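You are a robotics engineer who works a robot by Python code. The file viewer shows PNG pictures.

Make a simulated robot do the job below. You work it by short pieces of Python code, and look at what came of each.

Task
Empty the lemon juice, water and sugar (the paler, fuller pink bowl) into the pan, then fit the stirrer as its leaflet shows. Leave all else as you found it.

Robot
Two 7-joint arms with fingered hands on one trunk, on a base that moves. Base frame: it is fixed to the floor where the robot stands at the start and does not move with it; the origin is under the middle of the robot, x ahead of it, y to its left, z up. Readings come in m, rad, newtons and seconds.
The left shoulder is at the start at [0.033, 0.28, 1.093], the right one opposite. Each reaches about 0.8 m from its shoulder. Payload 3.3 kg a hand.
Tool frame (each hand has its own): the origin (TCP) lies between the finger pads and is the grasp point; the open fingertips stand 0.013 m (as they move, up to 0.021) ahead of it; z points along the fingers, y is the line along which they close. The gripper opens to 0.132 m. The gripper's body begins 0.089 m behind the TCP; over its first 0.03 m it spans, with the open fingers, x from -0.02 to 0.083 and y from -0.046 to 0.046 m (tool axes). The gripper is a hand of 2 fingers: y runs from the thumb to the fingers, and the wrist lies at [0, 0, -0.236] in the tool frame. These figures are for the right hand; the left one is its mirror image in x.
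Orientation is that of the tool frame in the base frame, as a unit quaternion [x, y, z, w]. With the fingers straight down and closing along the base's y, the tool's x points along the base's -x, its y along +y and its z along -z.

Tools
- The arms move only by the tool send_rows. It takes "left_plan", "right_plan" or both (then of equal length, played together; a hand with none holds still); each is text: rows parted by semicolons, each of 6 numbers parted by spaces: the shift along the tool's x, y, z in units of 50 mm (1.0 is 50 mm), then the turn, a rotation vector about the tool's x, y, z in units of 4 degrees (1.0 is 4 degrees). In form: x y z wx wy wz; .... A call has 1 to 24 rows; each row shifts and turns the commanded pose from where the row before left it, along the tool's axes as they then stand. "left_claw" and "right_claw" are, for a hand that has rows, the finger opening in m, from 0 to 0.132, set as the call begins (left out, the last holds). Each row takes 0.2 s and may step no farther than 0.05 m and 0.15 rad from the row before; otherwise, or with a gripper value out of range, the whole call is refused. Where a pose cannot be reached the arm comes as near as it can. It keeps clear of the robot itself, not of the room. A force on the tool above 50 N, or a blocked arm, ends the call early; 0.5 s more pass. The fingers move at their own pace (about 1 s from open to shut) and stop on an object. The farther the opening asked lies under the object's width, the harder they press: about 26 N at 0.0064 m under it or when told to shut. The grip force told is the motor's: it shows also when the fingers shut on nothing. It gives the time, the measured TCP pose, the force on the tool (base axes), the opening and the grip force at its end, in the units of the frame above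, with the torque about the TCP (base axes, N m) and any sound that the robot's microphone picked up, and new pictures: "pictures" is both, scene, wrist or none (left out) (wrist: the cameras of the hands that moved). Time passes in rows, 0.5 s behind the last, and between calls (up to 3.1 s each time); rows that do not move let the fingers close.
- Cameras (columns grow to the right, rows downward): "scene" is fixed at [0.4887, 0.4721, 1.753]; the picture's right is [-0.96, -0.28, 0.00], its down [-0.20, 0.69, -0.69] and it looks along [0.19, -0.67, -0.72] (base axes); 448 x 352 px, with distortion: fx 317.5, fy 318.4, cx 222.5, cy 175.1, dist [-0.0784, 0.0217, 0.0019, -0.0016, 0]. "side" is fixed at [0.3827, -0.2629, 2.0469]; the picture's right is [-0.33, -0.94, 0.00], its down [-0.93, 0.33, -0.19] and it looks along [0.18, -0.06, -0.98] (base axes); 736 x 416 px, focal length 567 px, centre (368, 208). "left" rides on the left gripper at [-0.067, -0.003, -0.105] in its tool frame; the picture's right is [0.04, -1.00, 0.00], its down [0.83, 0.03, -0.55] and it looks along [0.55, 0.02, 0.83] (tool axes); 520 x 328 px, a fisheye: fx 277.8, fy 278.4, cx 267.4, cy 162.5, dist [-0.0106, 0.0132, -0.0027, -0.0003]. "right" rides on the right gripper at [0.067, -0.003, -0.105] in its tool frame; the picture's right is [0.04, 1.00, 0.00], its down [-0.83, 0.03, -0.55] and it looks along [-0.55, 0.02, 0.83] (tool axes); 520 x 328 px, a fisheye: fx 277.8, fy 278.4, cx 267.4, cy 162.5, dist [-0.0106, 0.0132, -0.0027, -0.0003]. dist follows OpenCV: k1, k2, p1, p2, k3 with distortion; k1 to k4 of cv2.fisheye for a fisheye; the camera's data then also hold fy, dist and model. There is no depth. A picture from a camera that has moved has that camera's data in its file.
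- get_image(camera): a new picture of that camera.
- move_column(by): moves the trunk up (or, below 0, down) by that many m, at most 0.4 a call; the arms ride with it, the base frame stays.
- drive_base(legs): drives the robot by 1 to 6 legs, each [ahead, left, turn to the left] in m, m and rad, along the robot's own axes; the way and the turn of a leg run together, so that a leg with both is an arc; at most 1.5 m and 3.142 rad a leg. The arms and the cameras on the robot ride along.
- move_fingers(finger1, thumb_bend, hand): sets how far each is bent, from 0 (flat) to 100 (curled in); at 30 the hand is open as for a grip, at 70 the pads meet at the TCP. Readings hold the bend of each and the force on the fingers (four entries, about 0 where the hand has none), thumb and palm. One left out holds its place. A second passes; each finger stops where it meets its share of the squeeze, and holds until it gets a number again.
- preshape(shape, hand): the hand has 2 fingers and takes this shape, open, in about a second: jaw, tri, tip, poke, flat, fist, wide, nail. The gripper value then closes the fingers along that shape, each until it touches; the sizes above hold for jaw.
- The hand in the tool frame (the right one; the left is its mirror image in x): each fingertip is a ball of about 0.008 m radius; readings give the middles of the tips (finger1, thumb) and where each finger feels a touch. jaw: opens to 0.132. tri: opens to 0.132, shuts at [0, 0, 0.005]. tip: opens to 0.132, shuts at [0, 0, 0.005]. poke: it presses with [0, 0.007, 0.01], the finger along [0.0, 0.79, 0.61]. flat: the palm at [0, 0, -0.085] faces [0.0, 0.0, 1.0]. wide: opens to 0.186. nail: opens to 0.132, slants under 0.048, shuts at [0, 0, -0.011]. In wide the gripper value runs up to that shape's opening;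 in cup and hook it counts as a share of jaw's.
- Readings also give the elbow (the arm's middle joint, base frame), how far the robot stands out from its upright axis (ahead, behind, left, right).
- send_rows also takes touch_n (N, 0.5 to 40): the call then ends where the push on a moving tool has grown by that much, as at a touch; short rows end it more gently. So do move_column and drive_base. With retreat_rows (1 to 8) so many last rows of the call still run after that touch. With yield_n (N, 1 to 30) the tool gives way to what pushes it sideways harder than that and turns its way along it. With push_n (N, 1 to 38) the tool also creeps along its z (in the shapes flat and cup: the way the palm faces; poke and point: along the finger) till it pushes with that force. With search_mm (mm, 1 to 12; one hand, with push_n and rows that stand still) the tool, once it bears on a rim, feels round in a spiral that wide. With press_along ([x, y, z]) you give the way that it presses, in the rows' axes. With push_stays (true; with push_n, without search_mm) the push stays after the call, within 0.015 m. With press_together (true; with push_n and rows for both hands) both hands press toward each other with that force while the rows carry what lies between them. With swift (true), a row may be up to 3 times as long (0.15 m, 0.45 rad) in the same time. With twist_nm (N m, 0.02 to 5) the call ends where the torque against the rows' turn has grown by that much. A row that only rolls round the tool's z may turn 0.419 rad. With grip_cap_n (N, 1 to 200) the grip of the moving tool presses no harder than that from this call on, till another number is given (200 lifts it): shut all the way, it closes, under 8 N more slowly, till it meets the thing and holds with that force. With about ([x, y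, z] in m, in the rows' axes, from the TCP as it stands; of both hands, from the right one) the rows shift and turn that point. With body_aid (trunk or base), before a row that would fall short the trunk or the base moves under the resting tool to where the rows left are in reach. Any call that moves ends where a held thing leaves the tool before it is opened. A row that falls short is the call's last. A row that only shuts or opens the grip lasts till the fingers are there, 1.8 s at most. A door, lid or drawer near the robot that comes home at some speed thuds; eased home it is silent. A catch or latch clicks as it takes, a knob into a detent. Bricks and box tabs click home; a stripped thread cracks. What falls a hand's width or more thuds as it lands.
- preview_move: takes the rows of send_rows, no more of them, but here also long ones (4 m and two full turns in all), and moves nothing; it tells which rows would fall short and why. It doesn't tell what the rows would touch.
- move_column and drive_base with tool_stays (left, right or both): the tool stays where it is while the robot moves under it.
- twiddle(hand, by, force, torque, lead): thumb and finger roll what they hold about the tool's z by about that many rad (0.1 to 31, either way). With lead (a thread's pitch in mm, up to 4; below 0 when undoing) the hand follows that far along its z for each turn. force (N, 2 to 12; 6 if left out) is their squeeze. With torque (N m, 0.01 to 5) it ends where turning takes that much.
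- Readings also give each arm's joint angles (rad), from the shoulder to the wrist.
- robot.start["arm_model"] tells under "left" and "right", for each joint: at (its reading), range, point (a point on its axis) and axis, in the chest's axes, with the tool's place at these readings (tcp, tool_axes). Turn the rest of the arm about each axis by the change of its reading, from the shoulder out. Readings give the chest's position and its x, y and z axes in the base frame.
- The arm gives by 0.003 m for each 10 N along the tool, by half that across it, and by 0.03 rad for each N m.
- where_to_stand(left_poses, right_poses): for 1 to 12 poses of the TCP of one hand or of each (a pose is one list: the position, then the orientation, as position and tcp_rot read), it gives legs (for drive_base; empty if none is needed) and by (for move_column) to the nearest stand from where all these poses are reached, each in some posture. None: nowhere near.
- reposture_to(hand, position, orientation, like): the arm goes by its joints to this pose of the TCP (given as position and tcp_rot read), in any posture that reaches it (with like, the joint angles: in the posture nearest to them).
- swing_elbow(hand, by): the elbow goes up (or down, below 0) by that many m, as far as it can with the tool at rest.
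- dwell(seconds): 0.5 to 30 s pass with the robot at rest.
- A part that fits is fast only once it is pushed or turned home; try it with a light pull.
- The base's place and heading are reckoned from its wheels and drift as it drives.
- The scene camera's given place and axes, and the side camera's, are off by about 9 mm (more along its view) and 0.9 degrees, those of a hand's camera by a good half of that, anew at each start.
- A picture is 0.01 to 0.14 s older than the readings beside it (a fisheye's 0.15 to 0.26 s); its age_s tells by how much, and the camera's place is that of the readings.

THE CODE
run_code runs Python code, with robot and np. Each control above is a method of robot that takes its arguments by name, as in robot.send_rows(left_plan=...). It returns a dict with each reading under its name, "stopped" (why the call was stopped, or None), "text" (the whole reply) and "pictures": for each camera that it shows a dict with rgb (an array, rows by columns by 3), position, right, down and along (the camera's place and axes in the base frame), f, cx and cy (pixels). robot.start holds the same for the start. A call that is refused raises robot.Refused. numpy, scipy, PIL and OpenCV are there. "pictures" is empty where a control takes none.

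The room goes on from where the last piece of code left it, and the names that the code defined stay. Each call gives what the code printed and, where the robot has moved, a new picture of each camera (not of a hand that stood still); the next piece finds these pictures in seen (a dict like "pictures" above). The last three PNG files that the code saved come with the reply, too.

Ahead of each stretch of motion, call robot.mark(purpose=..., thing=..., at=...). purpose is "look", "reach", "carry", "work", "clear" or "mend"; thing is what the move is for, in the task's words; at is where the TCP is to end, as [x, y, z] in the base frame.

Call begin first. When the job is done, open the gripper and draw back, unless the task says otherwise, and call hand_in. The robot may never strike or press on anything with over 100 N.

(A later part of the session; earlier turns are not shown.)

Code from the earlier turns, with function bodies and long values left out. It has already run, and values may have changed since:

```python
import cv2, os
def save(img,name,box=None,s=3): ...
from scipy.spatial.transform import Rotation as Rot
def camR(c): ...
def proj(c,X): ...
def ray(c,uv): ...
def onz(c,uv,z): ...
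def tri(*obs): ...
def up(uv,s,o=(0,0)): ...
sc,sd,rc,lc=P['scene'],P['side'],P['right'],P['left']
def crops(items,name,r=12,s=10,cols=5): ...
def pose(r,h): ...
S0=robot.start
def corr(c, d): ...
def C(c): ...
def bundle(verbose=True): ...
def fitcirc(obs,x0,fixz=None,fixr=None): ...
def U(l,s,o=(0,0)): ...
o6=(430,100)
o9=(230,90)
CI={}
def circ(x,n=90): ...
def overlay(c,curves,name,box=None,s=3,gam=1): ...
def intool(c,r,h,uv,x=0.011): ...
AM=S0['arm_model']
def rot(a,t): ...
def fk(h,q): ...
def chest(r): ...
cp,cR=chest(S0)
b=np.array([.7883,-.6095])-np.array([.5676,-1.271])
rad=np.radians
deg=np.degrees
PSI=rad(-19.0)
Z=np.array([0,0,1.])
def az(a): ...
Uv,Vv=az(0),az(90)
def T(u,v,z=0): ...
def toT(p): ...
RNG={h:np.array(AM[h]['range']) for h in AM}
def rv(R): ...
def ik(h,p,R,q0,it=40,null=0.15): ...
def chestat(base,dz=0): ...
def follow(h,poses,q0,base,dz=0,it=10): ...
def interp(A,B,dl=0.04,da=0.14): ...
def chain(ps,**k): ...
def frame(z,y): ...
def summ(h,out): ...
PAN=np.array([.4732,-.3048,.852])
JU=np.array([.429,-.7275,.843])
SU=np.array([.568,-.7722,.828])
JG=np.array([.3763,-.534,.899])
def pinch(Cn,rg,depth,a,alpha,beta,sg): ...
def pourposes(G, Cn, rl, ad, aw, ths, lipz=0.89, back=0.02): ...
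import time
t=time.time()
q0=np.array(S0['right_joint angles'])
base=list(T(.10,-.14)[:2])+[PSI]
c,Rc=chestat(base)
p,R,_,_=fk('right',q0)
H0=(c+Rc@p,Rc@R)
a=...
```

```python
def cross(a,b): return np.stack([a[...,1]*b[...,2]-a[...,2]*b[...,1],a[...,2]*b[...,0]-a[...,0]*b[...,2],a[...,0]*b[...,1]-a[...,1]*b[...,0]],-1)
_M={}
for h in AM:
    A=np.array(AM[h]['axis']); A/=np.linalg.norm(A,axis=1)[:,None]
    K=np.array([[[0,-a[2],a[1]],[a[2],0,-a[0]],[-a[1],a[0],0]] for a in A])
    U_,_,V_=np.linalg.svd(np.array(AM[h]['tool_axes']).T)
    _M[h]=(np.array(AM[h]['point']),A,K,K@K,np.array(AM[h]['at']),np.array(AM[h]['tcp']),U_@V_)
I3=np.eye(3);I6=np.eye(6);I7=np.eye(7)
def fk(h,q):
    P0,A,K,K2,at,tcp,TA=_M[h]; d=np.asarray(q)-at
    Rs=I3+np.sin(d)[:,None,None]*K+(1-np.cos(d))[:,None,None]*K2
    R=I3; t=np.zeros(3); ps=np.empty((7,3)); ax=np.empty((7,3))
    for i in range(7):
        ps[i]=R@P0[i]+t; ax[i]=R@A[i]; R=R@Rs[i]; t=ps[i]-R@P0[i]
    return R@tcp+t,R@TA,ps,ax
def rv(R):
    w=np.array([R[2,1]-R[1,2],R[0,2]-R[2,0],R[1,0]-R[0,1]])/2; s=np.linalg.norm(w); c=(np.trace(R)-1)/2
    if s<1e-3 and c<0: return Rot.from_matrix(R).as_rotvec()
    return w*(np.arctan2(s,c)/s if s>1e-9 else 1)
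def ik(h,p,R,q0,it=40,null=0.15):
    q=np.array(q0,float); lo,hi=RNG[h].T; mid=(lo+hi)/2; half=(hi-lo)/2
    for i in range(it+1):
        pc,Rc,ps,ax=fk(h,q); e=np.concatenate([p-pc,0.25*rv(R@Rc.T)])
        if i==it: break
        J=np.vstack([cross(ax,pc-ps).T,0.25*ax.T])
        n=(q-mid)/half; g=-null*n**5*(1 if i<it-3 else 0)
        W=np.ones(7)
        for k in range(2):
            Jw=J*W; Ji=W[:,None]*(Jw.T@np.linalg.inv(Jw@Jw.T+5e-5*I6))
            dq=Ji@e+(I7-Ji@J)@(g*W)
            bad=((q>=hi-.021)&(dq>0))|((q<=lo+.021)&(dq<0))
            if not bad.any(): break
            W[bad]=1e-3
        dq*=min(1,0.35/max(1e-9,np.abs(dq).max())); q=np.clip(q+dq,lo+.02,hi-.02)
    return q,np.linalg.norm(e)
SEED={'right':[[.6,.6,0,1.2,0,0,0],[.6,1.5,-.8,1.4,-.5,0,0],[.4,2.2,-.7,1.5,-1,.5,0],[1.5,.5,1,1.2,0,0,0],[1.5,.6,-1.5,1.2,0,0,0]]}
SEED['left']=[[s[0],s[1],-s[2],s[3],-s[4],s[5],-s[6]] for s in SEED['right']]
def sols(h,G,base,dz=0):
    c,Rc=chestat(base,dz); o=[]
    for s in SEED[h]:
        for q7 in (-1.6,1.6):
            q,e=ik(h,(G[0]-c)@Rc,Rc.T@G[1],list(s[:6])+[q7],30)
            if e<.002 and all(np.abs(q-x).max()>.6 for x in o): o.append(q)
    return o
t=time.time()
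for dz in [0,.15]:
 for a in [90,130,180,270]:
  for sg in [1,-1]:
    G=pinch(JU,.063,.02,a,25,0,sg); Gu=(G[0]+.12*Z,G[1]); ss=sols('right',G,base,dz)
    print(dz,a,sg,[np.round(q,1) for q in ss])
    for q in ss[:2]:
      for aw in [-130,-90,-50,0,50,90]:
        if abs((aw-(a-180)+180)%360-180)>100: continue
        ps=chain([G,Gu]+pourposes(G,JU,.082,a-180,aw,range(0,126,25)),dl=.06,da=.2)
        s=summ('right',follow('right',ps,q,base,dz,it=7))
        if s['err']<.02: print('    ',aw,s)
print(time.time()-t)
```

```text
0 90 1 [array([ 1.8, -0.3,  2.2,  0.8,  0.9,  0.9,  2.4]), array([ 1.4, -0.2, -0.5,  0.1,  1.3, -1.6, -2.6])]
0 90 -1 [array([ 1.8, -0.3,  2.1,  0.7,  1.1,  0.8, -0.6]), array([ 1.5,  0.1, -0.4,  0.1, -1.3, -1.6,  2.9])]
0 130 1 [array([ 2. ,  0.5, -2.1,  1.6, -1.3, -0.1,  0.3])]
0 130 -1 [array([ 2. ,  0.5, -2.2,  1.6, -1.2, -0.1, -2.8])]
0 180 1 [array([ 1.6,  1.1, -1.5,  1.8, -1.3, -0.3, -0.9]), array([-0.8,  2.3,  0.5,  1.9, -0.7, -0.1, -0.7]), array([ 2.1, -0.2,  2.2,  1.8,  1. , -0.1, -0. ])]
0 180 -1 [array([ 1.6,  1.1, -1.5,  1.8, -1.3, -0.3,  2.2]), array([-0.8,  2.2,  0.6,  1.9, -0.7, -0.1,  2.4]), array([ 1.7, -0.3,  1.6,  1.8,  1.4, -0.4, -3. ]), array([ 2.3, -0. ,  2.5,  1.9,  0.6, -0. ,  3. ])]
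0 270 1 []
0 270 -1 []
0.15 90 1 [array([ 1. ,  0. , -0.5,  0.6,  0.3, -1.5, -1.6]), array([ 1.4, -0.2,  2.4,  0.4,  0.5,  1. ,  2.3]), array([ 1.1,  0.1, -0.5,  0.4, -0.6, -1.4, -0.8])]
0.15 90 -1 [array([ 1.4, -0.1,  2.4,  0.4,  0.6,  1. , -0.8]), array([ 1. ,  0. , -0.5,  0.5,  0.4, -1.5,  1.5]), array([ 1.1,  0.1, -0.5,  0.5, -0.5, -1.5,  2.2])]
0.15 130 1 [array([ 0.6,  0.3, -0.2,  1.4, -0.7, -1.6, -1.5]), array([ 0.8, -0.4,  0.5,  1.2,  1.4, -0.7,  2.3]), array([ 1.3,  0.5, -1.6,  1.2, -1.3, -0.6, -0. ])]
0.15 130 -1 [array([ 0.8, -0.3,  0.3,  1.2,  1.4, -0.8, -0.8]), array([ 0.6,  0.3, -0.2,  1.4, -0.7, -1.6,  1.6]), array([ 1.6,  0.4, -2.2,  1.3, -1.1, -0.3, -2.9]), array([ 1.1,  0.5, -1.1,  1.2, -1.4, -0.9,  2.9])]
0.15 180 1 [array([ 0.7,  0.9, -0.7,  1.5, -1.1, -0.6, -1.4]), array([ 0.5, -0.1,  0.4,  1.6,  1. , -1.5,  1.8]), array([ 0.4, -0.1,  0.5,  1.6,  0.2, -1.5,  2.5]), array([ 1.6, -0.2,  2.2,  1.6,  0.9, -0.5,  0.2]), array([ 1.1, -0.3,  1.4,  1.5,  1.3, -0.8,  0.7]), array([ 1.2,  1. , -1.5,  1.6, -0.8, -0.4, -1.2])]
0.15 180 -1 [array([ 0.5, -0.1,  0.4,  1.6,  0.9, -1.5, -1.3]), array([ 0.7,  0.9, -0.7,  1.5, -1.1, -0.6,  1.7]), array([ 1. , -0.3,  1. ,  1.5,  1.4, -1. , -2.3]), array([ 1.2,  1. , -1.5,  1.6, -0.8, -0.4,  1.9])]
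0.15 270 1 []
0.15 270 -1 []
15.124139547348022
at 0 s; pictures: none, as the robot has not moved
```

```python
print(os.cpu_count())
def pourposes(G,Cn,rl,ad,aw,ths,lipz=.885,back=.02,aw2=None):
    lip=Cn+rl*az(ad); o=[]; aw2=aw if aw2 is None else aw2
    for th in ths:
        w=aw+(aw2-aw)*th/max(ths); Ry=rot(Z,rad(w-ad))
        M=rot(cross(Z,az(w)),rad(th))@Ry
        L=PAN-back*az(w); L[2]=lipz+0.075*max(0,1-th/70)
        o.append((L+M@(G[0]-lip),M@G[1]))
    return o
# wrist reach and IK of the last pour pose as a function of stand and directions
t=time.time()
for (bu,bv,bh,dz) in [(.12,-.14,0,.1),(.12,-.30,0,.1),(.10,-.40,15,.1)]:
  base=list(T(bu,bv)[:2])+[PSI+rad(bh)]
  print('base',bu,bv,bh,dz)
  for dl in [-90,-135,180,135,90]:
    row=[]
    for aw in [-135,-90,-45,0,45,90,135,180]:
        G=pinch(JU,.06,.03,180,30,0,1)
        E=pourposes(G,JU,.082,180+dl,aw,[125])[0]
        c,Rc=chestat(base,dz); best=0
        W=E[0]-.236*E[1][:,2]; d=np.linalg.norm(W-(c+Rc@np.array([.018,-.277,0])))
        ok=False
        if d<.565:
          for s in SEED['right'][:3]:
            for q7 in (-1.6,1.6):
                q,e=ik('right',(E[0]-c)@Rc,Rc.T@E[1],list(s[:6])+[q7],22)
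                if e<.002: ok=True;break
            if ok: break
        row.append('%d:%s%.2f'%(aw,'Y' if ok else '-',d))
    print(dl,row)
print(time.time()-t)
```

```text
2
base 0.12 -0.14 0 0.1
-90 ['-135:Y0.53', '-90:-0.68', '-45:-0.78', '0:-0.81', '45:-0.74', '90:-0.61', '135:Y0.46', '180:Y0.42']
-135 ['-135:Y0.39', '-90:-0.57', '-45:-0.72', '0:-0.79', '45:-0.76', '90:-0.64', '135:-0.46', '180:Y0.32']
180 ['-135:Y0.29', '-90:Y0.44', '-45:-0.62', '0:-0.75', '45:-0.78', '90:-0.71', '135:-0.55', '180:Y0.37']
135 ['-135:Y0.34', '-90:Y0.36', '-45:Y0.53', '0:-0.70', '45:-0.79', '90:-0.78', '135:-0.67', '180:-0.50']
90 ['-135:Y0.47', '-90:Y0.42', '-45:Y0.52', '0:-0.67', '45:-0.78', '90:-0.81', '135:-0.75', '180:-0.62']
base 0.12 -0.3 0 0.1
-90 ['-135:Y0.56', '-90:-0.72', '-45:-0.85', '0:-0.91', '45:-0.86', '90:-0.74', '135:-0.58', '180:Y0.49']
-135 ['-135:Y0.43', '-90:-0.61', '-45:-0.79', '0:-0.89', '45:-0.88', '90:-0.78', '135:-0.59', '180:Y0.43']
180 ['-135:Y0.38', '-90:Y0.47', '-45:-0.67', '0:-0.82', '45:-0.89', '90:-0.84', '135:-0.70', '180:-0.50']
135 ['-135:Y0.45', '-90:Y0.41', '-45:Y0.56', '0:-0.75', '45:-0.87', '90:-0.89', '135:-0.81', '180:-0.64']
90 ['-135:-0.58', '-90:Y0.49', '-45:Y0.55', '0:-0.71', '45:-0.85', '90:-0.91', '135:-0.87', '180:-0.75']
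base 0.1 -0.4 15 0.1
-90 ['-135:Y0.56', '-90:-0.72', '-45:-0.86', '0:-0.94', '45:-0.91', '90:-0.79', '135:-0.63', '180:Y0.52']
-135 ['-135:Y0.44', '-90:-0.60', '-45:-0.79', '0:-0.91', '45:-0.93', '90:-0.83', '135:-0.66', '180:-0.48']
180 ['-135:Y0.42', '-90:Y0.47', '-45:-0.66', '0:-0.83', '45:-0.92', '90:-0.89', '135:-0.76', '180:-0.57']
135 ['-135:-0.51', '-90:Y0.43', '-45:Y0.56', '0:-0.75', '45:-0.89', '90:-0.93', '135:-0.86', '180:-0.70']
90 ['-135:-0.64', '-90:Y0.52', '-45:Y0.56', '0:-0.71', '45:-0.86', '90:-0.93', '135:-0.91', '180:-0.80']
1.1760821342468262
at 0 s; pictures: none, as the robot has not moved
```

```python
t=time.time()
for (bu,bv,bh,dz) in [(.13,-.22,0,.05),(.13,-.22,0,.15)]:
  base=list(T(bu,bv)[:2])+[PSI+rad(bh)]
  print('base',bu,bv,bh,dz)
  for nm,Cn,a,al in [('ju',JU,135,30),('su',SU,160,33)]:
    for sg in [1,-1]:
      G=pinch(Cn,.06,.028,a,al,0,sg); Gu=(G[0]+.12*Z,G[1]); ss=sols('right',G,base,dz)
      for q in ss:
        if q[1]<0.2: continue
        print(nm,sg,np.round(q,1))
        for dl in [180,-150]:
         for aw in [-70,-100,-130,-160]:
          ps=chain([G,Gu]+pourposes(G,Cn,.08,a+dl,aw,range(0,126,25)),dl=.06,da=.2)
          out=follow('right',ps,q,base,dz,it=6); s=summ('right',out)
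          if s['err']<.01: print('    ',dl,aw,s,np.round(out[-1][0],1))
print(time.time()-t)
```

```text
base 0.13 -0.22 0 0.05
ju 1 [ 0.5  0.2 -0.4  1.8 -0.2 -2.  -1.8]
ju 1 [ 1.9  0.3 -2.2  1.7 -1.3 -0.3  0.7]
ju -1 [ 0.5  0.2 -0.4  1.8 -0.2 -2.   1.3]
ju -1 [ 1.9  0.3 -2.2  1.7 -1.3 -0.3 -2.5]
su 1 [ 0.9  0.3 -0.4  1.2 -1.  -1.3 -1.6]
su 1 [ 1.4  0.5 -1.4  1.2 -1.1 -0.7 -0.8]
su -1 [ 0.9  0.3 -0.4  1.2 -0.9 -1.3  1.5]
su -1 [ 1.3  0.5 -1.2  1.1 -1.2 -0.8  2.3]
base 0.13 -0.22 0 0.15
ju 1 [ 0.5  0.3 -0.7  1.6 -0.  -1.7 -1.7]
ju 1 [ 1.4  0.3 -2.   1.4 -1.3 -0.6  0.4]
ju 1 [ 0.5  0.2 -0.4  1.5 -0.9 -1.7 -1.1]
ju -1 [ 0.5  0.3 -0.7  1.6  0.  -1.7  1.4]
ju -1 [ 1.5  0.3 -2.1  1.5 -1.2 -0.5 -2.6]
ju -1 [ 0.5  0.2 -0.4  1.5 -1.  -1.7  2.1]
su 1 [ 0.8  0.3 -0.7  1.  -0.5 -1.  -1.7]
su 1 [ 1.2  0.4 -1.4  0.9 -0.8 -0.7 -1. ]
su -1 [ 0.8  0.3 -0.6  1.  -0.4 -1.1  1.3]
su -1 [ 1.1  0.4 -1.2  0.9 -0.7 -0.8  1.9]
17.93195605278015
at 0 s; pictures: none, as the robot has not moved
```

```python
def pourposes(G,Cn,rl,ad,aw,ths,lipz=.885,back=.02,aw2=None):
    lip=Cn+rl*az(ad); o=[]; aw2=aw if aw2 is None else aw2
    for th in ths:
        w=aw+(aw2-aw)*(th-ths[0])/(ths[-1]-ths[0]); Ry=rot(Z,rad(w-ad))
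        M=rot(cross(Z,az(w)),rad(th))@Ry
        L=PAN-back*az(w); L[2]=lipz+0.075*max(0,1-th/70)
        o.append((L+M@(G[0]-lip),M@G[1]))
    return o
def trial(prm,Cn,it=6):
    bu,bv,bh,dz,a,al,be,sg,dl,aw,aw2=prm
    base=list(T(bu,bv)[:2])+[PSI+rad(bh)]
    G=pinch(Cn,.06,.028,a,al,be,sg); Gu=(G[0]+.12*Z,G[1]); c,Rc=chestat(base,dz)
    best=(9,None)
    for s in [[.6,1.,-.7,1.4,-.5,-.5,-1.4*sg]]:
        q,e=ik('right',(G[0]-c)@Rc,Rc.T@G[1],s,25)
        if e>.003: return 1+e,None
        ps=chain([G,Gu]+pourposes(G,Cn,.08,a+dl,aw,[30,55,80,105,125],aw2=aw2),dl=.08,da=.25)
        out=follow('right',ps,q,base,dz,it=it); return max(o[1] for o in out),out
rng=np.random.default_rng(0); res=[]; t=time.time()
while time.time()-t<50:
    a=rng.uniform(130,200); dl=rng.uniform(120,240); 
    aw=rng.uniform(-140,140); aw2=aw+rng.uniform(-40,40)
    prm=[rng.uniform(.08,.13),rng.uniform(-.15,.1),rng.uniform(0,30),rng.uniform(-.05,.2),a,30,rng.uniform(-25,25),rng.choice([1,-1]),dl,aw,aw2]
    if abs(aw-(a+dl-360))>130: continue
    e,out=trial(prm,SU); res.append((e,prm,out))
res.sort(key=lambda r:r[0]); print(len(res))
for e,prm,out in res[:25]: print(round(e,4),np.round(prm,2),summ('right',out)['marg'] if out else '')
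```

```text
716
0.0 [  0.12  -0.08  14.62   0.19 191.27  30.    -2.9    1.   157.36 -91.96 -80.53] [1.2  0.2  0.72 0.29 0.04 1.13 1.14]
0.0 [  0.11  -0.1   17.66   0.11 149.19  30.   -19.31   1.   181.6  -81.18 -81.56] [0.9  0.17 0.65 0.25 0.02 1.47 1.06]
0.0 [  0.12   0.04   9.19   0.06 155.4   30.   -10.28   1.   153.09 -81.73 -69.74] [0.75 0.62 0.78 0.06 0.02 0.88 1.38]
0.0 [  0.1   -0.12  17.13   0.02 153.29  30.   -11.57   1.   129.28 -52.39 -42.65] [0.81 0.76 0.93 0.03 0.02 0.88 2.01]
0.0 [  0.1   -0.04  11.22  -0.03 158.82  30.   -21.39   1.   176.75 -11.6  -37.31] [0.58 1.1  0.73 0.11 0.02 0.21 1.5 ]
0.0 [  0.12   0.02  11.06   0.09 163.32  30.     3.17   1.   150.99 -96.28 -79.35] [0.84 0.44 0.6  0.17 0.02 0.93 1.43]
0.0 [  0.11  -0.06   9.9    0.19 136.02  30.   -15.04   1.   203.54 -48.16 -74.13] [1.11 0.19 0.67 0.72 0.02 0.6  1.49]
0.0 [   0.08   -0.     12.73    0.11  184.86   30.      1.57    1.    177.71  -84.99 -103.39] [0.97 0.32 0.61 0.55 0.02 1.22 1.31]
0.0 [  0.11  -0.09   9.83   0.09 146.03  30.    -8.24   1.   189.02 -38.76 -56.14] [0.81 0.23 0.65 0.59 0.02 0.26 1.72]
0.0 [  0.09  -0.11  17.9    0.06 143.11  30.     1.85   1.   174.52 -39.67 -64.1 ] [0.7  0.33 0.41 0.59 0.02 0.68 1.86]
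0.0 [  0.12   0.    13.     0.09 142.23  30.    -2.63   1.   166.4  -40.37 -61.11] [0.77 0.7  0.58 0.12 0.02 0.48 1.76]
0.0 [  0.12  -0.12  23.15   0.15 178.44  30.     9.2    1.   185.38 -82.66 -69.79] [1.02 0.04 0.29 0.64 0.02 0.53 1.51]
0.0 [  0.09  -0.11  21.66   0.09 147.74  30.   -17.4    1.   214.68 -31.63 -66.19] [0.77 0.3  0.54 0.36 0.02 0.63 1.4 ]
0.0 [  0.12   0.06   5.5    0.09 151.    30.     2.93   1.   128.78 -66.31 -67.73] [0.86 0.8  0.8  0.02 0.02 0.69 1.4 ]
0.0 [  0.09  -0.01  10.01  -0.03 184.51  30.    18.74   1.   133.7  -96.14 -73.42] [0.53 0.12 0.34 0.46 0.02 0.86 1.23]
0.0 [   0.13   -0.12   21.22    0.19  169.02   30.      7.76    1.    197.47 -113.63  -89.51] [1.23 0.14 0.02 0.41 0.02 0.73 0.84]
0.0 [  0.12   0.02  10.57  -0.   164.45  30.   -22.74   1.   123.66 -26.37 -27.04] [0.96 1.02 0.55 0.04 0.02 0.36 1.33]
0.0 [  0.12  -0.08  11.99   0.1  153.82  30.     9.31   1.   164.48 -23.67 -49.91] [0.75 0.41 0.46 0.33 0.02 0.07 2.  ]
0.0 [   0.13    0.03   17.93    0.02  169.49   30.     -7.33    1.    188.98 -114.76  -97.13] [0.48 0.51 0.31 0.18 0.02 1.1  0.83]
0.0001 [   0.11    0.01    2.49    0.13  144.49   30.    -20.96    1.    165.55  -99.68 -132.44] [1.04 0.22 0.74 0.07 0.05 0.97 0.95]
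0.0002 [   0.1    -0.01   25.43    0.13  162.15   30.     -4.67    1.    201.63  -83.89 -109.5 ] [0.89 0.63 0.41 0.43 0.02 1.26 1.1 ]
0.0005 [  0.08  -0.1   17.34   0.02 148.74  30.    -8.41   1.   156.92  -7.75 -26.6 ] [0.63 0.93 0.46 0.15 0.02 0.02 2.  ]
0.0016 [  0.09  -0.12  23.26   0.01 146.22  30.    17.55   1.   157.77 -41.29 -43.23] [0.51 0.29 0.02 0.66 0.02 0.05 2.12]
0.0031 [  0.09  -0.1   24.55   0.14 196.28  30.    -5.43   1.   120.14 -83.71 -45.  ] [1.04 0.44 0.5  0.02 0.02 0.57 1.19]
0.0036 [  0.1   -0.03   8.88   0.09 166.71  30.    -9.95   1.   211.24 -70.52 -83.83] [0.77 0.02 0.16 0.8  0.03 0.63 1.15]
at 0 s; pictures: none, as the robot has not moved
```

```python
print('spout az',deg(np.arctan2(*(toT([.3077,-.5098,0])-toT(JG))[1::-1])),'handle',toT([.4647,-.5617,.88])-toT(JG))
def juggrip(a,pit,sg,zg=.845,short=0.003):
    r=az(a); z=-r*np.cos(rad(pit))-Z*np.sin(rad(pit)); R=frame(z,sg*az(a+90))
    return np.array([JG[0],JG[1],zg])+short*r,R
def jugtrial(prm,it=6):
    bu,bv,bh,dz,a,pit,sg,aw,aw2=prm
    base=list(T(bu,bv)[:2])+[PSI+rad(bh)]
    G=juggrip(a,pit,sg); Gp=(G[0]-.09*G[1][:,2],G[1]); Gu=(G[0]+.11*Z,G[1]); c,Rc=chestat(base,dz)
    q,e=ik('right',(G[0]-c)@Rc,Rc.T@G[1],[.5,1.3,-.9,1.2,-.3,.8,-1.4*sg],30)
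    if e>.003: return 1+e,None
    ps=chain([G,Gp,G,Gu]+pourposes(G,JG,.072,180,aw,[20,50,80,110],aw2=aw2),dl=.08,da=.25)
    out=follow('right',ps,q,base,dz,it=it); return max(o[1] for o in out),out
res=[]; t=time.time()
while time.time()-t<35:
    aw=rng.uniform(60,190)
    prm=[.11,rng.uniform(-.12,-.03),rng.uniform(8,19),rng.uniform(.03,.18),rng.uniform(252,272),rng.uniform(15,50),rng.choice([1,-1]),aw,aw+rng.uniform(-20,20)]
    e,out=jugtrial(prm); res.append((e,prm,out))
res.sort(key=lambda r:r[0]); print(len(res),sum(r[0]<.002 for r in res))
g=[r for r in res if r[0]<.002]; g.sort(key=lambda r:-summ('right',r[2])['marg'].min())
for e,prm,out in g[:25]: print(round(e,4),np.round(prm,2),summ('right',out)['marg'],summ('right',out)['minz'],np.round(out[0][0],1))
```

```text
spout az 179.5687032805731 handle [ 0.0926  0.0026 -0.019 ]
528 98
0.0 [  0.11  -0.07  17.96   0.14 265.58  34.01  -1.   181.43 199.46] [1.74 0.83 1.03 0.71 0.82 0.86 0.74] [1.06 0.92 0.91] [ 0.8  1.6 -1.5  1.4 -0.3  1.  -1. ]
0.0 [  0.11  -0.11  14.2    0.15 252.44  24.7   -1.   185.59 178.53] [1.35 0.88 1.3  0.64 0.8  1.05 0.68] [1.01 0.88 0.88] [ 0.3  1.5 -1.3  1.5  0.3  0.8 -0.7]
0.0 [  0.11  -0.08  12.71   0.11 260.82  29.24  -1.   168.02 180.69] [1.77 0.91 1.08 0.62 0.73 0.86 0.66] [1.03 0.9  0.9 ] [ 0.8  1.5 -1.5  1.4 -0.3  1.  -0.9]
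0.0 [  0.11  -0.11  17.21   0.14 255.1   16.4   -1.   188.78 170.85] [1.04 0.92 1.28 0.75 0.64 0.8  0.61] [1.03 0.9  0.89] [ 0.1  1.3 -1.2  1.3  0.6  1.1 -0.5]
0.0 [  0.11  -0.12  18.07   0.08 270.38  33.71  -1.   185.59 200.88] [1.8  0.84 1.15 0.63 0.62 0.96 0.6 ] [1.03 0.93 0.93] [ 0.9  1.6 -1.4  1.6 -0.6  0.9 -1.1]
0.0 [  0.11  -0.08  15.62   0.18 258.98  28.22  -1.   174.33 183.82] [1.55 0.94 1.08 0.77 0.59 0.83 0.83] [1.05 0.9  0.89] [ 0.5  1.4 -1.5  1.2  0.2  1.1 -0.7]
0.0 [  0.11  -0.05  13.17   0.15 252.64  29.67  -1.   161.37 181.2 ] [1.52 0.86 1.19 0.57 0.55 0.92 0.92] [1.02 0.87 0.87] [ 0.4  1.5 -1.4  1.4  0.2  1.  -0.7]
0.0 [  0.11  -0.1   14.42   0.11 268.53  29.12  -1.   169.81 183.51] [1.76 0.97 0.84 0.68 0.67 0.81 0.54] [1.04 0.93 0.93] [ 1.1  1.4 -1.7  1.4 -0.5  1.1 -1.1]
0.0 [  0.11  -0.06  16.73   0.1  259.    27.47  -1.   168.76 179.33] [1.35 0.68 1.12 0.55 0.88 0.78 0.54] [1.01 0.9  0.9 ] [ 0.3  1.6 -1.3  1.4  0.3  1.1 -0.6]
0.0 [  0.11  -0.12  10.96   0.17 261.85  36.35  -1.   189.26 174.02] [1.66 0.96 0.96 0.75 0.53 1.15 0.55] [1.03 0.89 0.9 ] [ 1.   1.4 -1.6  1.5 -0.4  0.8 -1. ]
0.0 [  0.11  -0.1    8.     0.17 258.53  18.31  -1.   166.77 168.99] [1.77 0.98 0.76 0.79 0.53 0.6  0.81] [1.05 0.9  0.9 ] [ 0.7  1.1 -1.6  0.9  0.3  1.3 -0.6]
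0.0 [  0.11  -0.1   16.87   0.16 265.57  20.97  -1.   168.68 167.48] [1.52 1.   0.8  0.83 0.54 0.55 0.52] [1.07 0.93 0.93] [ 0.5  1.3 -1.5  1.   0.4  1.3 -0.6]
0.0 [  0.11  -0.11  17.71   0.08 261.13  23.83  -1.   179.02 194.81] [1.3  0.66 1.25 0.58 0.83 0.84 0.52] [0.99 0.92 0.91] [ 0.2  1.7 -1.2  1.6  0.3  1.  -0.6]
0.0 [  0.11  -0.08  12.61   0.05 252.23  28.54  -1.   187.61 179.4 ] [1.44 0.63 1.32 0.51 0.7  1.02 0.52] [0.93 0.87 0.87] [ 0.3  1.8 -1.2  1.7  0.1  0.9 -0.6]
0.0 [  0.11  -0.05  15.64   0.13 253.15  48.93  -1.   187.99 199.49] [1.53 0.74 1.13 0.5  0.61 1.2  0.92] [1.   0.87 0.87] [ 0.8  1.7 -1.4  1.8 -0.5  0.6 -0.8]
0.0 [  0.11  -0.09  14.14   0.14 265.34  18.78  -1.   185.24 187.71] [1.66 1.02 0.69 0.83 0.76 0.49 0.81] [1.08 0.93 0.92] [ 0.6  1.3 -1.6  1.   0.4  1.3 -0.6]
0.0 [  0.11  -0.08  12.43   0.14 262.93  30.59  -1.   187.55 168.87] [1.63 1.   0.84 0.83 0.58 0.82 0.49] [1.03 0.9  0.91] [ 1.   1.4 -1.7  1.3 -0.3  1.1 -1. ]
0.0 [  0.11  -0.09  15.     0.03 260.15  27.15  -1.   173.17 179.42] [1.38 0.61 1.36 0.49 0.74 0.83 0.47] [0.93 0.9  0.9 ] [ 0.4  1.8 -1.1  1.7  0.1  1.  -0.6]
0.0 [  0.11  -0.1   15.69   0.07 267.24  21.81  -1.   180.63 177.6 ] [1.55 0.82 0.93 0.61 0.75 0.62 0.46] [1.   0.94 0.93] [ 0.8  1.5 -1.4  1.4 -0.3  1.2 -0.9]
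0.0 [  0.11  -0.11  16.29   0.09 264.16  23.07  -1.   184.39 175.64] [1.61 0.82 1.24 0.68 0.91 0.77 0.45] [1.01 0.92 0.92] [ 0.5  1.5 -1.3  1.5  0.   1.1 -0.8]
0.0002 [  0.11  -0.07  14.89   0.07 264.99  22.04  -1.   166.74 182.27] [1.54 0.86 0.45 0.63 0.82 0.54 0.71] [1.05 0.92 0.92] [ 0.8  1.5 -1.5  1.3 -0.2  1.3 -0.9]
0.0 [  0.11  -0.11   8.34   0.06 261.63  35.75  -1.   186.06 173.9 ] [1.64 1.05 1.13 0.61 0.51 1.15 0.44] [0.96 0.88 0.9 ] [ 1.2  1.5 -1.4  1.6 -0.8  0.8 -0.9]
0.0 [  0.11  -0.07  12.1    0.09 252.21  28.51  -1.   161.4  162.89] [1.46 0.74 1.28 0.42 0.66 0.98 0.48] [0.97 0.87 0.87] [ 0.4  1.6 -1.2  1.6  0.1  0.9 -0.7]
0.0 [  0.11  -0.04  10.01   0.18 266.12  38.35  -1.   176.74 171.04] [1.55 1.13 0.41 0.81 0.42 0.77 0.58] [1.06 0.91 0.91] [ 1.3  1.2 -2.1  1.1 -0.3  1.1 -1.1]
0.0 [  0.11  -0.08  14.3    0.18 256.64  17.37  -1.   149.71 157.79] [1.32 1.06 0.98 0.69 0.41 0.5  0.64] [1.05 0.9  0.9 ] [ 0.3  1.1 -1.2  0.9  0.6  1.3 -0.4]
at 0 s; pictures: none, as the robot has not moved
```

```python
def cyl_dist(X,c,r,ztop):
    dr=np.hypot(X[...,0]-c[0],X[...,1]-c[1])-r; dz=X[...,2]-ztop
    return np.where((dr>0)&(dz>0),np.hypot(dr,dz),np.maximum(dr,dz))
OBS={'jug':(JG,.06,.90),'jugh':(JG+.08*Uv,.015,.89),'pan':(PAN,.1,.853),'dark':([.585,-.603],.08,.832),'su':(SU,.08,.832),'ju':(JU,.083,.845),'lemon':([.336,-.796],.03,.825),'table':([.5,-.5],3,.772)}
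def spheres(h,p,R,ps):
    sx=1 if h=='right' else -1
    L=[(p+R@np.array([0,0,-.13]),.046),(p+R@np.array([.067*sx,0,-.112]),.022),(p+R@np.array([0,0,-.18]),.045),(ps[5],.062),(ps[4],.062),((ps[4]+ps[3])/2,.05),(ps[3],.06)]
    return np.array([l[0] for l in L]),np.array([l[1] for l in L])
def clear(h,poses,out,skip=()):
    d={}
    for (p,R),o in zip(poses,out):
        X,r=spheres(h,p,R,o[2])
        for k,(c,rr,zt) in OBS.items():
            if k in skip: continue
            v=cyl_dist(X,c,rr,zt)-r; i=v.argmin()
            if k not in d or v[i]<d[k][0]: d[k]=(round(float(v[i]),3),int(i))
    return {k:v for k,v in d.items() if v[0]<.06}
for bu,bv,bh,dz in [(.11,-.07,16,.13),(.115,-.06,15,.10)]:
  base=list(T(bu,bv)[:2])+[PSI+rad(bh)]; print(base,dz)
  c,Rc=chestat(base,dz); p,R,_,_=fk('right',q0); H0=(c+Rc@p,Rc@R)
  for nm,Cn,a,thm in [('ju',JU,140,110),('su',SU,155,130)]:
   for be in [0,-12]:
    for aw in [-55,-80,-105]:
      G=pinch(Cn,.06,.028,a,30,be,1); Gu=(G[0]+.15*Z,G[1]); Gp=(G[0]-.09*G[1][:,2],G[1])
      ps=chain([H0,Gp,G,Gu]+pourposes(G,Cn,.08,a+180,aw,[30,55,80,105,thm]),dl=.05,da=.15)
      out=follow('right',ps,q0,base,dz,it=6); s=summ('right',out)
      print(nm,be,aw,s['err'],s['marg'],clear('right',ps,out,[nm]))
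  G=juggrip(265,30,-1); Gp=(G[0]-.09*G[1][:,2],G[1]); Gu=(G[0]+.11*Z,G[1])
  G0=pinch(JU,.06,.028,140,30,0,1); G0=(G0[0]-.09*G0[1][:,2],G0[1])
  ps=chain([H0,G0,Gp,G,Gu]+pourposes(G,JG,.072,180,175,[20,50,80,110]),dl=.05,da=.15)
  out=follow('right',ps,q0,base,dz,it=6); s=summ('right',out); print('jug',s['err'],s['marg'],clear('right',ps,out,['jug','jugh']))
# left park
LP=(np.array([.36,.36,1.12]),frame(np.array([.5,0,-.866]),np.array([0,-1.,0])))
print([np.round(q,2) for q in sols('left',LP,[0,0,0])])
def torows(A,poses):
    p,R=A; o=[]
    for p1,R1 in poses:
        o.append(np.concatenate([(p1-p)@R/.05,deg(rv(R.T@R1))/4])); p,R=p1,R1
    return '; '.join(' '.join('%.4f'%v for v in r) for r in o)
L0=pose(S0,'left')
for sgn in [1,-1]:
    mid=((L0[0]+LP[0])/2+[.05,0,0],frame(np.array([.25,0,-.97]),np.array([sgn*1.,0,0])))
    ps=chain([L0,mid,LP],dl=.049,da=.149)
    print(len(ps),robot.preview_move(left_plan=torows(L0,ps))['text'])
```

```text
[np.float64(0.08121727250392388), np.float64(-0.10199879728223941), np.float64(-0.052359877559829904)] 0.13
ju 0 -55 0.187 [0.02 0.02 0.86 0.2  0.02 0.82 1.43] {'jug': (-0.007, 0), 'jugh': (0.053, 0)}
ju 0 -80 0.2107 [0.02 0.02 0.89 0.2  0.02 1.28 1.39] {'jug': (-0.007, 0), 'jugh': (0.053, 0)}
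ju 0 -105 0.1792 [0.02 0.02 0.96 0.2  0.02 1.38 1.06] {'jug': (-0.007, 0), 'jugh': (0.053, 0)}
ju -12 -55 0.008 [0.67 0.13 0.33 0.04 0.02 0.9  1.39] {'jug': (0.007, 0)}
ju -12 -80 0.0067 [0.7  0.13 0.32 0.14 0.02 1.3  1.21] {'jug': (0.007, 0)}
ju -12 -105 0.0082 [0.74 0.1  0.34 0.12 0.02 1.3  0.88] {'jug': (0.007, 0)}
su 0 -55 0.1892 [0.02 0.02 0.85 0.35 0.02 0.72 1.43] {'dark': (0.052, 0), 'ju': (0.022, 0)}
su 0 -80 0.2098 [0.02 0.02 0.89 0.51 0.02 1.   1.39] {'jug': (0.034, 2), 'jugh': (0.046, 2), 'dark': (0.052, 0), 'ju': (0.022, 0)}
su 0 -105 0.1986 [0.02 0.02 0.98 0.29 0.02 1.35 1.05] {'jug': (0.034, 2), 'dark': (0.052, 0), 'ju': (0.022, 0)}
su -12 -55 0.15 [0.02 0.02 0.94 0.22 0.02 0.92 1.35] {'jug': (0.056, 2), 'jugh': (0.054, 2), 'ju': (0.016, 1)}
su -12 -80 0.1411 [0.02 0.02 0.96 0.36 0.02 1.22 1.32] {'jug': (0.035, 2), 'jugh': (0.058, 2), 'ju': (0.016, 1)}
su -12 -105 0.2096 [0.02 0.02 0.96 0.12 0.02 1.35 0.88] {'jug': (0.039, 2), 'ju': (0.016, 1)}
jug 0.0001 [0.35 0.13 1.27 0.2  0.27 0.76 0.34] {'pan': (0.042, 0), 'ju': (0.024, 1), 'table': (0.049, 1)}
[np.float64(0.08920054692649204), np.float64(-0.09417145229853202), np.float64(-0.06981317007977322)] 0.1
ju 0 -55 0.1708 [0.02 0.02 0.78 0.19 0.02 0.82 1.51] {'jug': (-0.007, 0), 'jugh': (0.053, 0)}
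ju 0 -80 0.1914 [0.02 0.02 0.82 0.19 0.02 1.23 1.4 ] {'jug': (-0.007, 0), 'jugh': (0.053, 0)}
ju 0 -105 0.195 [0.02 0.02 0.87 0.19 0.02 1.4  1.06] {'jug': (-0.007, 0), 'jugh': (0.053, 0)}
ju -12 -55 0.1761 [0.02 0.02 0.76 0.03 0.02 0.99 1.34] {'jug': (0.007, 0)}
ju -12 -80 0.1354 [0.02 0.02 0.94 0.12 0.02 1.37 1.26] {'jug': (0.007, 0)}
ju -12 -105 0.1505 [0.02 0.02 0.87 0.07 0.02 1.37 0.9 ] {'jug': (0.007, 0)}
su 0 -55 0.1645 [0.02 0.02 0.79 0.3  0.02 0.72 1.34] {'dark': (0.052, 0), 'ju': (0.022, 0)}
su 0 -80 0.1919 [0.02 0.02 0.82 0.45 0.02 1.01 1.4 ] {'jug': (0.034, 2), 'jugh': (0.046, 2), 'dark': (0.052, 0), 'ju': (0.022, 0)}
su 0 -105 0.1988 [0.02 0.02 0.86 0.25 0.02 1.34 1.06] {'jug': (0.034, 2), 'dark': (0.052, 0), 'ju': (0.022, 0)}
su -12 -55 0.175 [0.02 0.02 0.76 0.22 0.02 0.85 1.34] {'jug': (0.056, 2), 'jugh': (0.054, 2), 'ju': (0.016, 1)}
su -12 -80 0.1886 [0.02 0.02 0.79 0.3  0.02 1.31 1.26] {'jug': (0.035, 2), 'jugh': (0.058, 2), 'ju': (0.016, 1)}
su -12 -105 0.1505 [0.02 0.02 0.87 0.07 0.02 1.33 0.9 ] {'jug': (0.039, 2), 'ju': (0.016, 1)}
jug 0.1252 [0.02 0.02 1.45 0.19 0.02 0.72 0.81] {'pan': (0.042, 0), 'ju': (0.024, 1), 'table': (0.049, 1)}
[array([ 0.19,  2.41,  0.57,  2.08, -1.14,  0.65,  1.07])]
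22 left hand would fall short: row 10, 11, 12, 13, 14, 15, 16, 17, 18, 19, 20, 21, 22 (row 10: joint 1, 7 at its end (1 is at the shoulder); short by 0.004 m and 0.017 rad; another posture of the arm reaches the last pose; with body_aid the robot looks for a place from which the rows are in reach)
left fingertips at the last pose, as now bent (base frame): [[0.361, 0.288, 1.116], [0.361, 0.437, 1.116]]
22 left hand would fall short: row 20, 21, 22 (row 20: joint 1, 5 at its end (1 is at the shoulder); short by 0.02 m and 0.14 rad; another posture of the arm reaches the last pose; with body_aid the robot looks for a place from which the rows are in reach)
left fingertips at the last pose, as now bent (base frame): [[0.361, 0.288, 1.116], [0.361, 0.437, 1.116]]
at 0 s; pictures: scene, side
```

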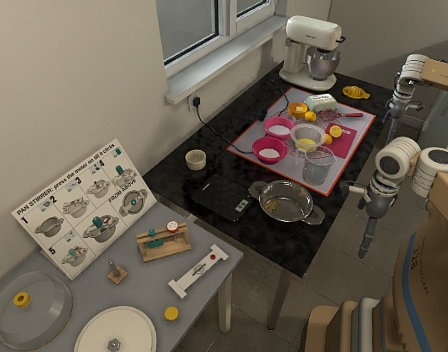

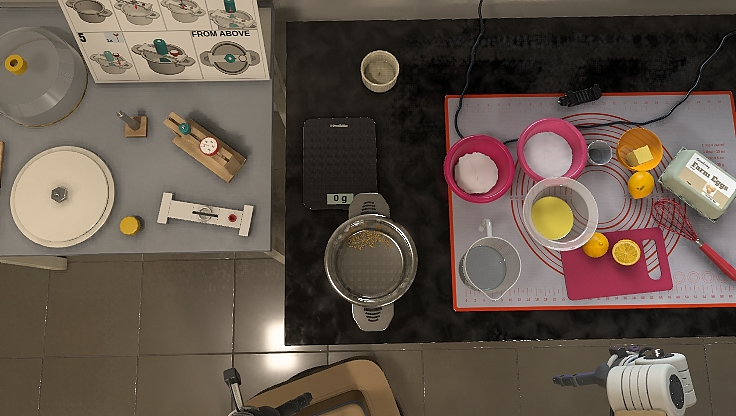

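```python
def mscore(out,h='right'):
    if out is None: return -2
    e=max(o[1] for o in out)
    if e>.003: return -e
    Q=np.array([o[0] for o in out]); lo,hi=RNG[h].T; m=np.minimum(Q-lo,hi-Q).min(0); m[3]*=.5
    return m.min()
def trial(prm,Cn,thm):
    bu,bv,bh,dz,a,al,be,dl,aw,aw2=prm
    base=list(T(bu,bv)[:2])+[PSI+rad(bh)]
    G=pinch(Cn,.06,.028,a,al,be,1); Gu=(G[0]+.13*Z,G[1]); c,Rc=chestat(base,dz)
    q,e=ik('right',(G[0]-c)@Rc,Rc.T@G[1],[.8,.8,-.9,1.4,-.5,-.5,-1.4],25)
    if e>.003: return None
    ps=chain([G,Gu]+pourposes(G,Cn,.08,a+dl,aw,[30,55,80,105,thm],aw2=aw2),dl=.08,da=.25)
    return follow('right',ps,q,base,dz,it=7)
res=[]; t=time.time()
while time.time()-t<55:
    b=[.12,rng.uniform(-.12,.0),rng.uniform(8,20),rng.uniform(.06,.22)]; aw=rng.uniform(-110,-40); aw2=np.clip(aw+rng.uniform(-30,20),-120,-50)
    be=rng.uniform(-20,5); dl=rng.uniform(160,185)
    s1=mscore(trial(b+[170,30,be,dl,aw,aw2],JU,110))
    if s1<0: continue
    s2=mscore(trial(b+[140,30,be,dl,aw,aw2],SU,130))
    res.append((min(s1,s2),s1,s2,b+[be,dl,aw,aw2]))
res.sort(key=lambda r:-r[0]); print(len(res))
for r in res[:20]: print(np.round(r[1:3],2),np.round(r[3],2))
```

```text
158
[0.06 0.06] [  0.12  -0.03  10.05   0.21 -14.63 162.85 -69.46 -86.93]
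[0.05 0.06] [  0.12  -0.08  10.47   0.2  -11.48 162.19 -70.5  -87.41]
[0.05 0.06] [  0.12  -0.1    9.03   0.18 -13.58 161.59 -64.42 -84.57]
[0.05 0.05] [   0.12   -0.09   10.05    0.18  -19.89  163.05  -86.98 -103.49]
[0.05 0.04] [  0.12  -0.12   9.19   0.18 -11.43 160.58 -51.38 -79.07]
[0.04 0.05] [  0.12  -0.07  14.18   0.2  -11.19 174.94 -60.01 -89.25]
[0.04 0.05] [   0.12   -0.03   12.35    0.2   -18.52  184.97 -102.21  -99.92]
[0.04 0.04] [  0.12  -0.08   9.99   0.19  -2.71 181.08 -65.15 -82.2 ]
[0.04 0.04] [  0.12  -0.08  12.86   0.19 -13.14 183.84 -75.14 -99.68]
[0.04 0.04] [  0.12  -0.01   8.4    0.15 -14.8  178.98 -97.53 -96.92]
[0.04 0.04] [   0.12   -0.06   11.38    0.17  -15.17  173.73 -104.63 -120.  ]
[0.04 0.03] [  0.12  -0.1   18.09   0.22 -12.63 184.24 -64.65 -59.29]
[0.05 0.03] [   0.12   -0.05   10.51    0.19  -13.6   161.4   -82.84 -100.27]
[0.03 0.04] [  0.12  -0.02  11.32   0.16 -18.73 174.41 -93.31 -96.53]
[0.04 0.03] [  0.12  -0.07  15.08   0.21 -11.5  176.54 -92.51 -90.74]
[0.04 0.03] [  0.12  -0.06  10.63   0.17  -4.37 180.49 -91.16 -77.19]
[0.03 0.04] [  0.12  -0.04  14.95   0.22  -6.68 161.43 -81.98 -84.58]
[0.03 0.04] [   0.12   -0.01    8.39    0.16  -13.3   174.9  -102.41  -84.06]
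[0.03 0.04] [   0.12   -0.02   12.16    0.16  -13.04  177.66  -95.81 -109.6 ]
[0.03 0.03] [  0.12  -0.07  17.15   0.21   1.69 176.78 -85.65 -78.37]
at 0 s; pictures: none, as the robot has not moved
```

```python
out=trial([.12,-.07,12,.2,170,30,-12,175,-70,-88],JU,110)
for o in out: print(np.round(o[0],2),round(o[1],3),np.round(o[2][3],2))
e,out=jugtrial([.12,-.07,12,.2,265,30,-1,180,180]); print(e,summ('right',out))
for o in out[::2]: print(np.round(o[0],2),round(o[1],3),np.round(o[2][3],2))
for pp,zz in [([.47,.30,1.13],[.6,0,-.8]),([.45,.33,1.10],[.5,0,-.866]),([.5,.33,1.15],[.7,0,-.7])]:
    LP=(np.array(pp),frame(np.array(zz),np.array([0,-1.,0])))
    print([np.round(q,2) for q in sols('left',LP,[0,0,0],.2)])
```

```text
[ 0.18  1.6  -0.89  1.76 -0.23 -0.15 -1.19] 0.0 [ 0.07 -0.68  1.28]
[ 0.21  1.79 -0.86  1.91 -0.29 -0.11 -1.06] 0.0 [ 0.07 -0.68  1.34]
[ 0.25  1.65 -0.64  2.14 -0.65 -0.4  -0.73] 0.0 [ 0.07 -0.68  1.3 ]
[ 0.53  1.24 -0.55  2.28 -1.37 -0.61 -0.2 ] 0.0 [ 0.13 -0.67  1.21]
[ 1.42  1.   -1.56  2.35 -1.43 -0.61  0.51] 0.0 [ 0.24 -0.64  1.26]
[ 1.72  0.6  -1.9   2.3  -1.36 -0.51  1.03] 0.0 [ 0.32 -0.56  1.31]
[ 1.79  0.29 -1.93  2.15 -1.3  -0.36  1.33] 0.0 [ 0.36 -0.48  1.33]
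[ 1.82  0.05 -1.92  1.92 -1.25 -0.22  1.5 ] 0.0 [ 0.38 -0.41  1.34]
[ 1.82 -0.18 -1.89  1.62 -1.22 -0.09  1.58] 0.0 [ 0.38 -0.34  1.34]
[ 1.78  0.1  -1.83  1.83 -1.08 -0.19  1.57] 0.0 [ 0.38 -0.42  1.33]
[ 1.7   0.36 -1.78  1.95 -0.92 -0.25  1.46] 0.0 [ 0.36 -0.5   1.31]
[ 1.56  0.64 -1.72  2.06 -0.71 -0.26  1.28] 0.0 [ 0.32 -0.57  1.27]
[ 1.39  0.87 -1.65  2.09 -0.48 -0.17  1.08] 0.0 [ 0.26 -0.62  1.24]
[ 1.18  1.05 -1.61  2.07 -0.21  0.01  0.91] 0.0 [ 0.21 -0.64  1.22]
[ 0.97  1.14 -1.57  1.99  0.06  0.25  0.84] 0.0 [ 0.17 -0.65  1.2 ]
[ 0.87  1.15 -1.55  1.94  0.17  0.35  0.84] 0.0 [ 0.16 -0.65  1.19]
2.3611871600628886e-10 {'err': np.float64(0.0), 'marg': array([1.71, 1.08, 0.66, 0.9 , 0.52, 0.69, 0.74]), 'minz': array([1.08, 0.92, 0.91])}
[ 0.87  1.21 -1.87  1.01  0.15  1.19 -0.78] 0.0 [ 0.14 -0.66  1.2 ]
[ 0.86  1.21 -1.85  1.01  0.11  1.19 -0.81] 0.0 [ 0.14 -0.66  1.2 ]
[ 1.05  1.31 -1.9   1.31 -0.08  1.01 -0.88] 0.0 [ 0.13 -0.67  1.23]
[ 1.17  1.34 -1.82  1.55 -0.19  0.78 -0.87] 0.0 [ 0.14 -0.67  1.25]
[ 1.09  1.02 -1.7   1.48 -0.09  0.49 -0.89] 0.0 [ 0.21 -0.64  1.2 ]
[ 1.01  0.84 -1.64  1.41  0.04  0.33 -1.09] 0.0 [ 0.24 -0.61  1.17]
[ 0.88  0.85 -1.61  1.44  0.27  0.28 -1.42] 0.0 [ 0.22 -0.6   1.15]
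[ 0.75  0.82 -1.6   1.43  0.52  0.33 -1.75] 0.0 [ 0.2  -0.6   1.12]
[ 0.64  0.76 -1.58  1.36  0.75  0.46 -2.04] 0.0 [ 0.19 -0.58  1.1 ]
[ 0.55  0.68 -1.56  1.23  0.95  0.65 -2.26] 0.0 [ 0.18 -0.56  1.08]
[array([ 2.19,  0.87, -1.89,  2.2 , -1.29, -0.27,  1.3 ]), array([-0.72,  2.36,  0.91,  2.21, -1.05, -0.23,  1.33])]
[array([ 2.13,  0.97, -1.88,  2.17, -1.3 , -0.19,  1.17]), array([-0.72,  2.27,  0.84,  2.18, -1.04, -0.15,  1.21]), array([ 2.5 , -0.38,  2.43,  2.19,  0.8 , -0.12,  1.52])]
[array([ 2.05,  1.01, -1.72,  2.16, -1.29, -0.41,  1.11]), array([-0.7 ,  2.24,  0.87,  2.18, -0.97, -0.36,  1.16]), array([ 2.53, -0.38,  2.42,  2.18,  0.81, -0.34,  1.52])]
at 0 s; pictures: none, as the robot has not moved
```

```python
SEED['left']=SEED['right']
for pp,zz in [([.47,.30,1.13],[.6,0,-.8]),([.45,.33,1.10],[.5,0,-.866]),([.5,.3,1.15],[.7,0,-.7])]:
    LP=(np.array(pp),frame(np.array(zz),np.array([0,-1.,0])))
    ss=sols('left',LP,[0,0,0],.2); print([np.round(q,2) for q in ss])
    qL=np.array(S0['left_joint angles']); c,Rc=chestat([0,0,0],.2)
    for q in ss:
        pa=np.array([c+Rc@fk('left',qL+(q-qL)*t)[0] for t in np.linspace(0,1,7)]); print(np.round(pa,2).tolist())
```

```text
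[array([ 2.19,  0.87, -1.89,  2.2 , -1.29, -0.27,  1.3 ]), array([-0.63,  2.41,  0.77,  2.21, -0.94, -0.22,  1.34])]
[[0.28, -0.04, 1.3], [0.33, -0.02, 1.29], [0.38, 0.02, 1.27], [0.42, 0.07, 1.24], [0.46, 0.14, 1.2], [0.47, 0.22, 1.16], [0.47, 0.3, 1.13]]
[[0.28, -0.04, 1.3], [0.26, -0.08, 1.34], [0.37, 0.0, 1.37], [0.48, 0.19, 1.29], [0.48, 0.37, 1.21], [0.46, 0.43, 1.19], [0.47, 0.3, 1.13]]
[array([ 2.13,  0.97, -1.88,  2.17, -1.3 , -0.19,  1.17]), array([-0.62,  2.35,  0.67,  2.19, -0.9 , -0.13,  1.23]), array([ 2.5 , -0.38,  2.43,  2.19,  0.8 , -0.12,  1.52])]
[[0.28, -0.04, 1.3], [0.33, -0.02, 1.3], [0.38, 0.02, 1.27], [0.42, 0.08, 1.24], [0.45, 0.16, 1.19], [0.46, 0.24, 1.14], [0.45, 0.33, 1.1]]
[[0.28, -0.04, 1.3], [0.26, -0.08, 1.33], [0.36, -0.0, 1.36], [0.47, 0.17, 1.28], [0.47, 0.35, 1.19], [0.45, 0.43, 1.16], [0.45, 0.33, 1.1]]
[[0.28, -0.04, 1.3], [-0.0, -0.15, 1.32], [-0.28, -0.0, 1.46], [-0.3, 0.35, 1.62], [-0.01, 0.64, 1.59], [0.34, 0.63, 1.35], [0.45, 0.33, 1.1]]
[array([ 2.12,  0.89, -1.82,  2.18, -1.28, -0.42,  1.25]), array([-0.65,  2.4 ,  0.78,  2.19, -0.9 , -0.36,  1.31])]
[[0.28, -0.04, 1.3], [0.33, -0.03, 1.29], [0.39, 0.0, 1.27], [0.44, 0.06, 1.25], [0.48, 0.13, 1.21], [0.5, 0.21, 1.18], [0.5, 0.3, 1.15]]
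[[0.28, -0.04, 1.3], [0.26, -0.08, 1.34], [0.38, -0.0, 1.37], [0.49, 0.19, 1.29], [0.49, 0.39, 1.21], [0.48, 0.45, 1.2], [0.5, 0.3, 1.15]]
at 0 s; pictures: none, as the robot has not moved
```

```python
LOG=[]
def rep(r,hs=('left','right')):
    global last
    last=r; LOG.append(r)
    print('t',r['clock'],'stopped:',r['stopped'],'base',r.get('robot x, y, heading'),'chest',r.get('chest position'))
    for h in hs:
        if h+'_position' in r:
            print(' ',h,r[h+'_position'],r[h+'_tcp_rot'],'F',r[h+'_wrist_force'],'T',r[h+'_wrist_torque'],'w',r[h+'_gripper_width'],'gf',r[h+'_grip_force'],'q',r[h+'_joint angles'])
    return r
def quat(R): return Rot.from_matrix(R).as_quat().tolist()
def pic(n):
    r=robot.get_image(camera=n); c=r['pictures'][n]; c['name']=n; return c
robot.mark(purpose='reach',thing='lemon juice bowl',at=[0.146,-0.617,1.205])
r=rep(robot.move_column(by=0.2)); print(r['text'])
LP=(np.array([.45,.33,1.10]),frame(np.array([.5,0,-.866]),np.array([0,-1.,0])))
robot.mark(purpose='clear',thing='room over the pan',at=LP[0].tolist())
r=rep(robot.reposture_to(hand='left',position=LP[0].tolist(),orientation=quat(LP[1]),like=[2.13,.97,-1.88,2.17,-1.3,-.19,1.17]))
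L1=pic('left'); R1=pic('right'); SC1=pic('scene'); SD1=pic('side'); r1=r
save(L1,'a.png',None,3)
```

```text
t 3.0 stopped: None base [0.0002, 0.0001, -0.003] chest [0.004, -0.0041, 1.2918]
  left [0.28, -0.0462, 1.3018] [0.0, 1.0, 0.001, -0.001] F [0.0, -0.3, 0.6] T [0.02, -0.01, -0.01] w 0.1319 gf 0.1 q [2.876, -0.319, -2.22, 1.285, -0.241, 1.436, -0.85]
  right [0.1464, -0.6176, 1.2037] [-0.001, 1.0, 0.001, -0.001] F [1.2, 0.2, -0.2] T [0.03, 0.02, 0.01] w 0.1319 gf 0.0 q [0.344, 2.447, -0.579, 1.7, -1.358, 0.792, -0.192]
clock: 3.0
left_position: [0.28, -0.0462, 1.3018]
left_tcp_rot: [0.0, 1.0, 0.001, -0.001]
left_wrist_force: [0.0, -0.3, 0.6]
left_wrist_torque: [0.02, -0.01, -0.01]
left_gripper_width: 0.1319
left_grip_force: 0.1
left_shape: jaw
left_bend: [30.0, 30.0]
left_finger forces: [0.0, 0.1, 0.0, 0.0, 0.0, 0.0]
left_fingertips: [[0.0003, 0.0739, 0.0047], [0.0006, -0.0747, 0.0051]]
left_joint angles: [2.876, -0.319, -2.22, 1.285, -0.241, 1.436, -0.85]
left_elbow: [0.1114, 0.1689, 1.5478]
right_position: [0.1464, -0.6176, 1.2037]
right_tcp_rot: [-0.001, 1.0, 0.001, -0.001]
right_wrist_force: [1.2, 0.2, -0.2]
right_wrist_torque: [0.03, 0.02, 0.01]
right_gripper_width: 0.1319
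right_grip_force: 0.0
right_shape: jaw
right_bend: [30.0, 30.0]
right_finger forces: [0.0, 0.1, 0.0, 0.0, 0.0, 0.0]
right_fingertips: [[-0.0003, 0.0743, 0.0047], [0.0001, -0.0738, 0.0043]]
right_joint angles: [0.344, 2.447, -0.579, 1.7, -1.358, 0.792, -0.192]
right_elbow: [-0.0281, -0.4791, 1.502]
trunk travel left (down, up): [-0.575, 0.186]
robot x, y, heading: [0.0002, 0.0001, -0.003]
stands out: [0.372, 0.28, 0.342, 0.702]
chest position: [0.004, -0.0041, 1.2918]
chest axes: [[1.0, 0.0, -0.0093], [0.0, 1.0, 0.0029], [0.0093, -0.0029, 1.0]]
t 6.1 stopped: None base [0.0002, 0.0001, -0.003] chest [0.0039, -0.0006, 1.293]
  left [0.4495, 0.3301, 1.1005] [0.966, 0.001, 0.259, 0.0] F [0.7, -0.3, 0.2] T [-0.01, 0.04, -0.02] w 0.1319 gf 0.1 q [2.115, 0.948, -1.948, 2.129, -1.251, -0.187, 1.152]
  right [0.145, -0.6171, 1.2042] [-0.001, 1.0, 0.001, -0.001] F [0.1, 0.1, -0.7] T [-0.01, 0.02, 0.03] w 0.1319 gf 0.0 q [0.346, 2.443, -0.588, 1.696, -1.356, 0.789, -0.199]
at 6 s; pictures: scene, right, left, side, a.png
```

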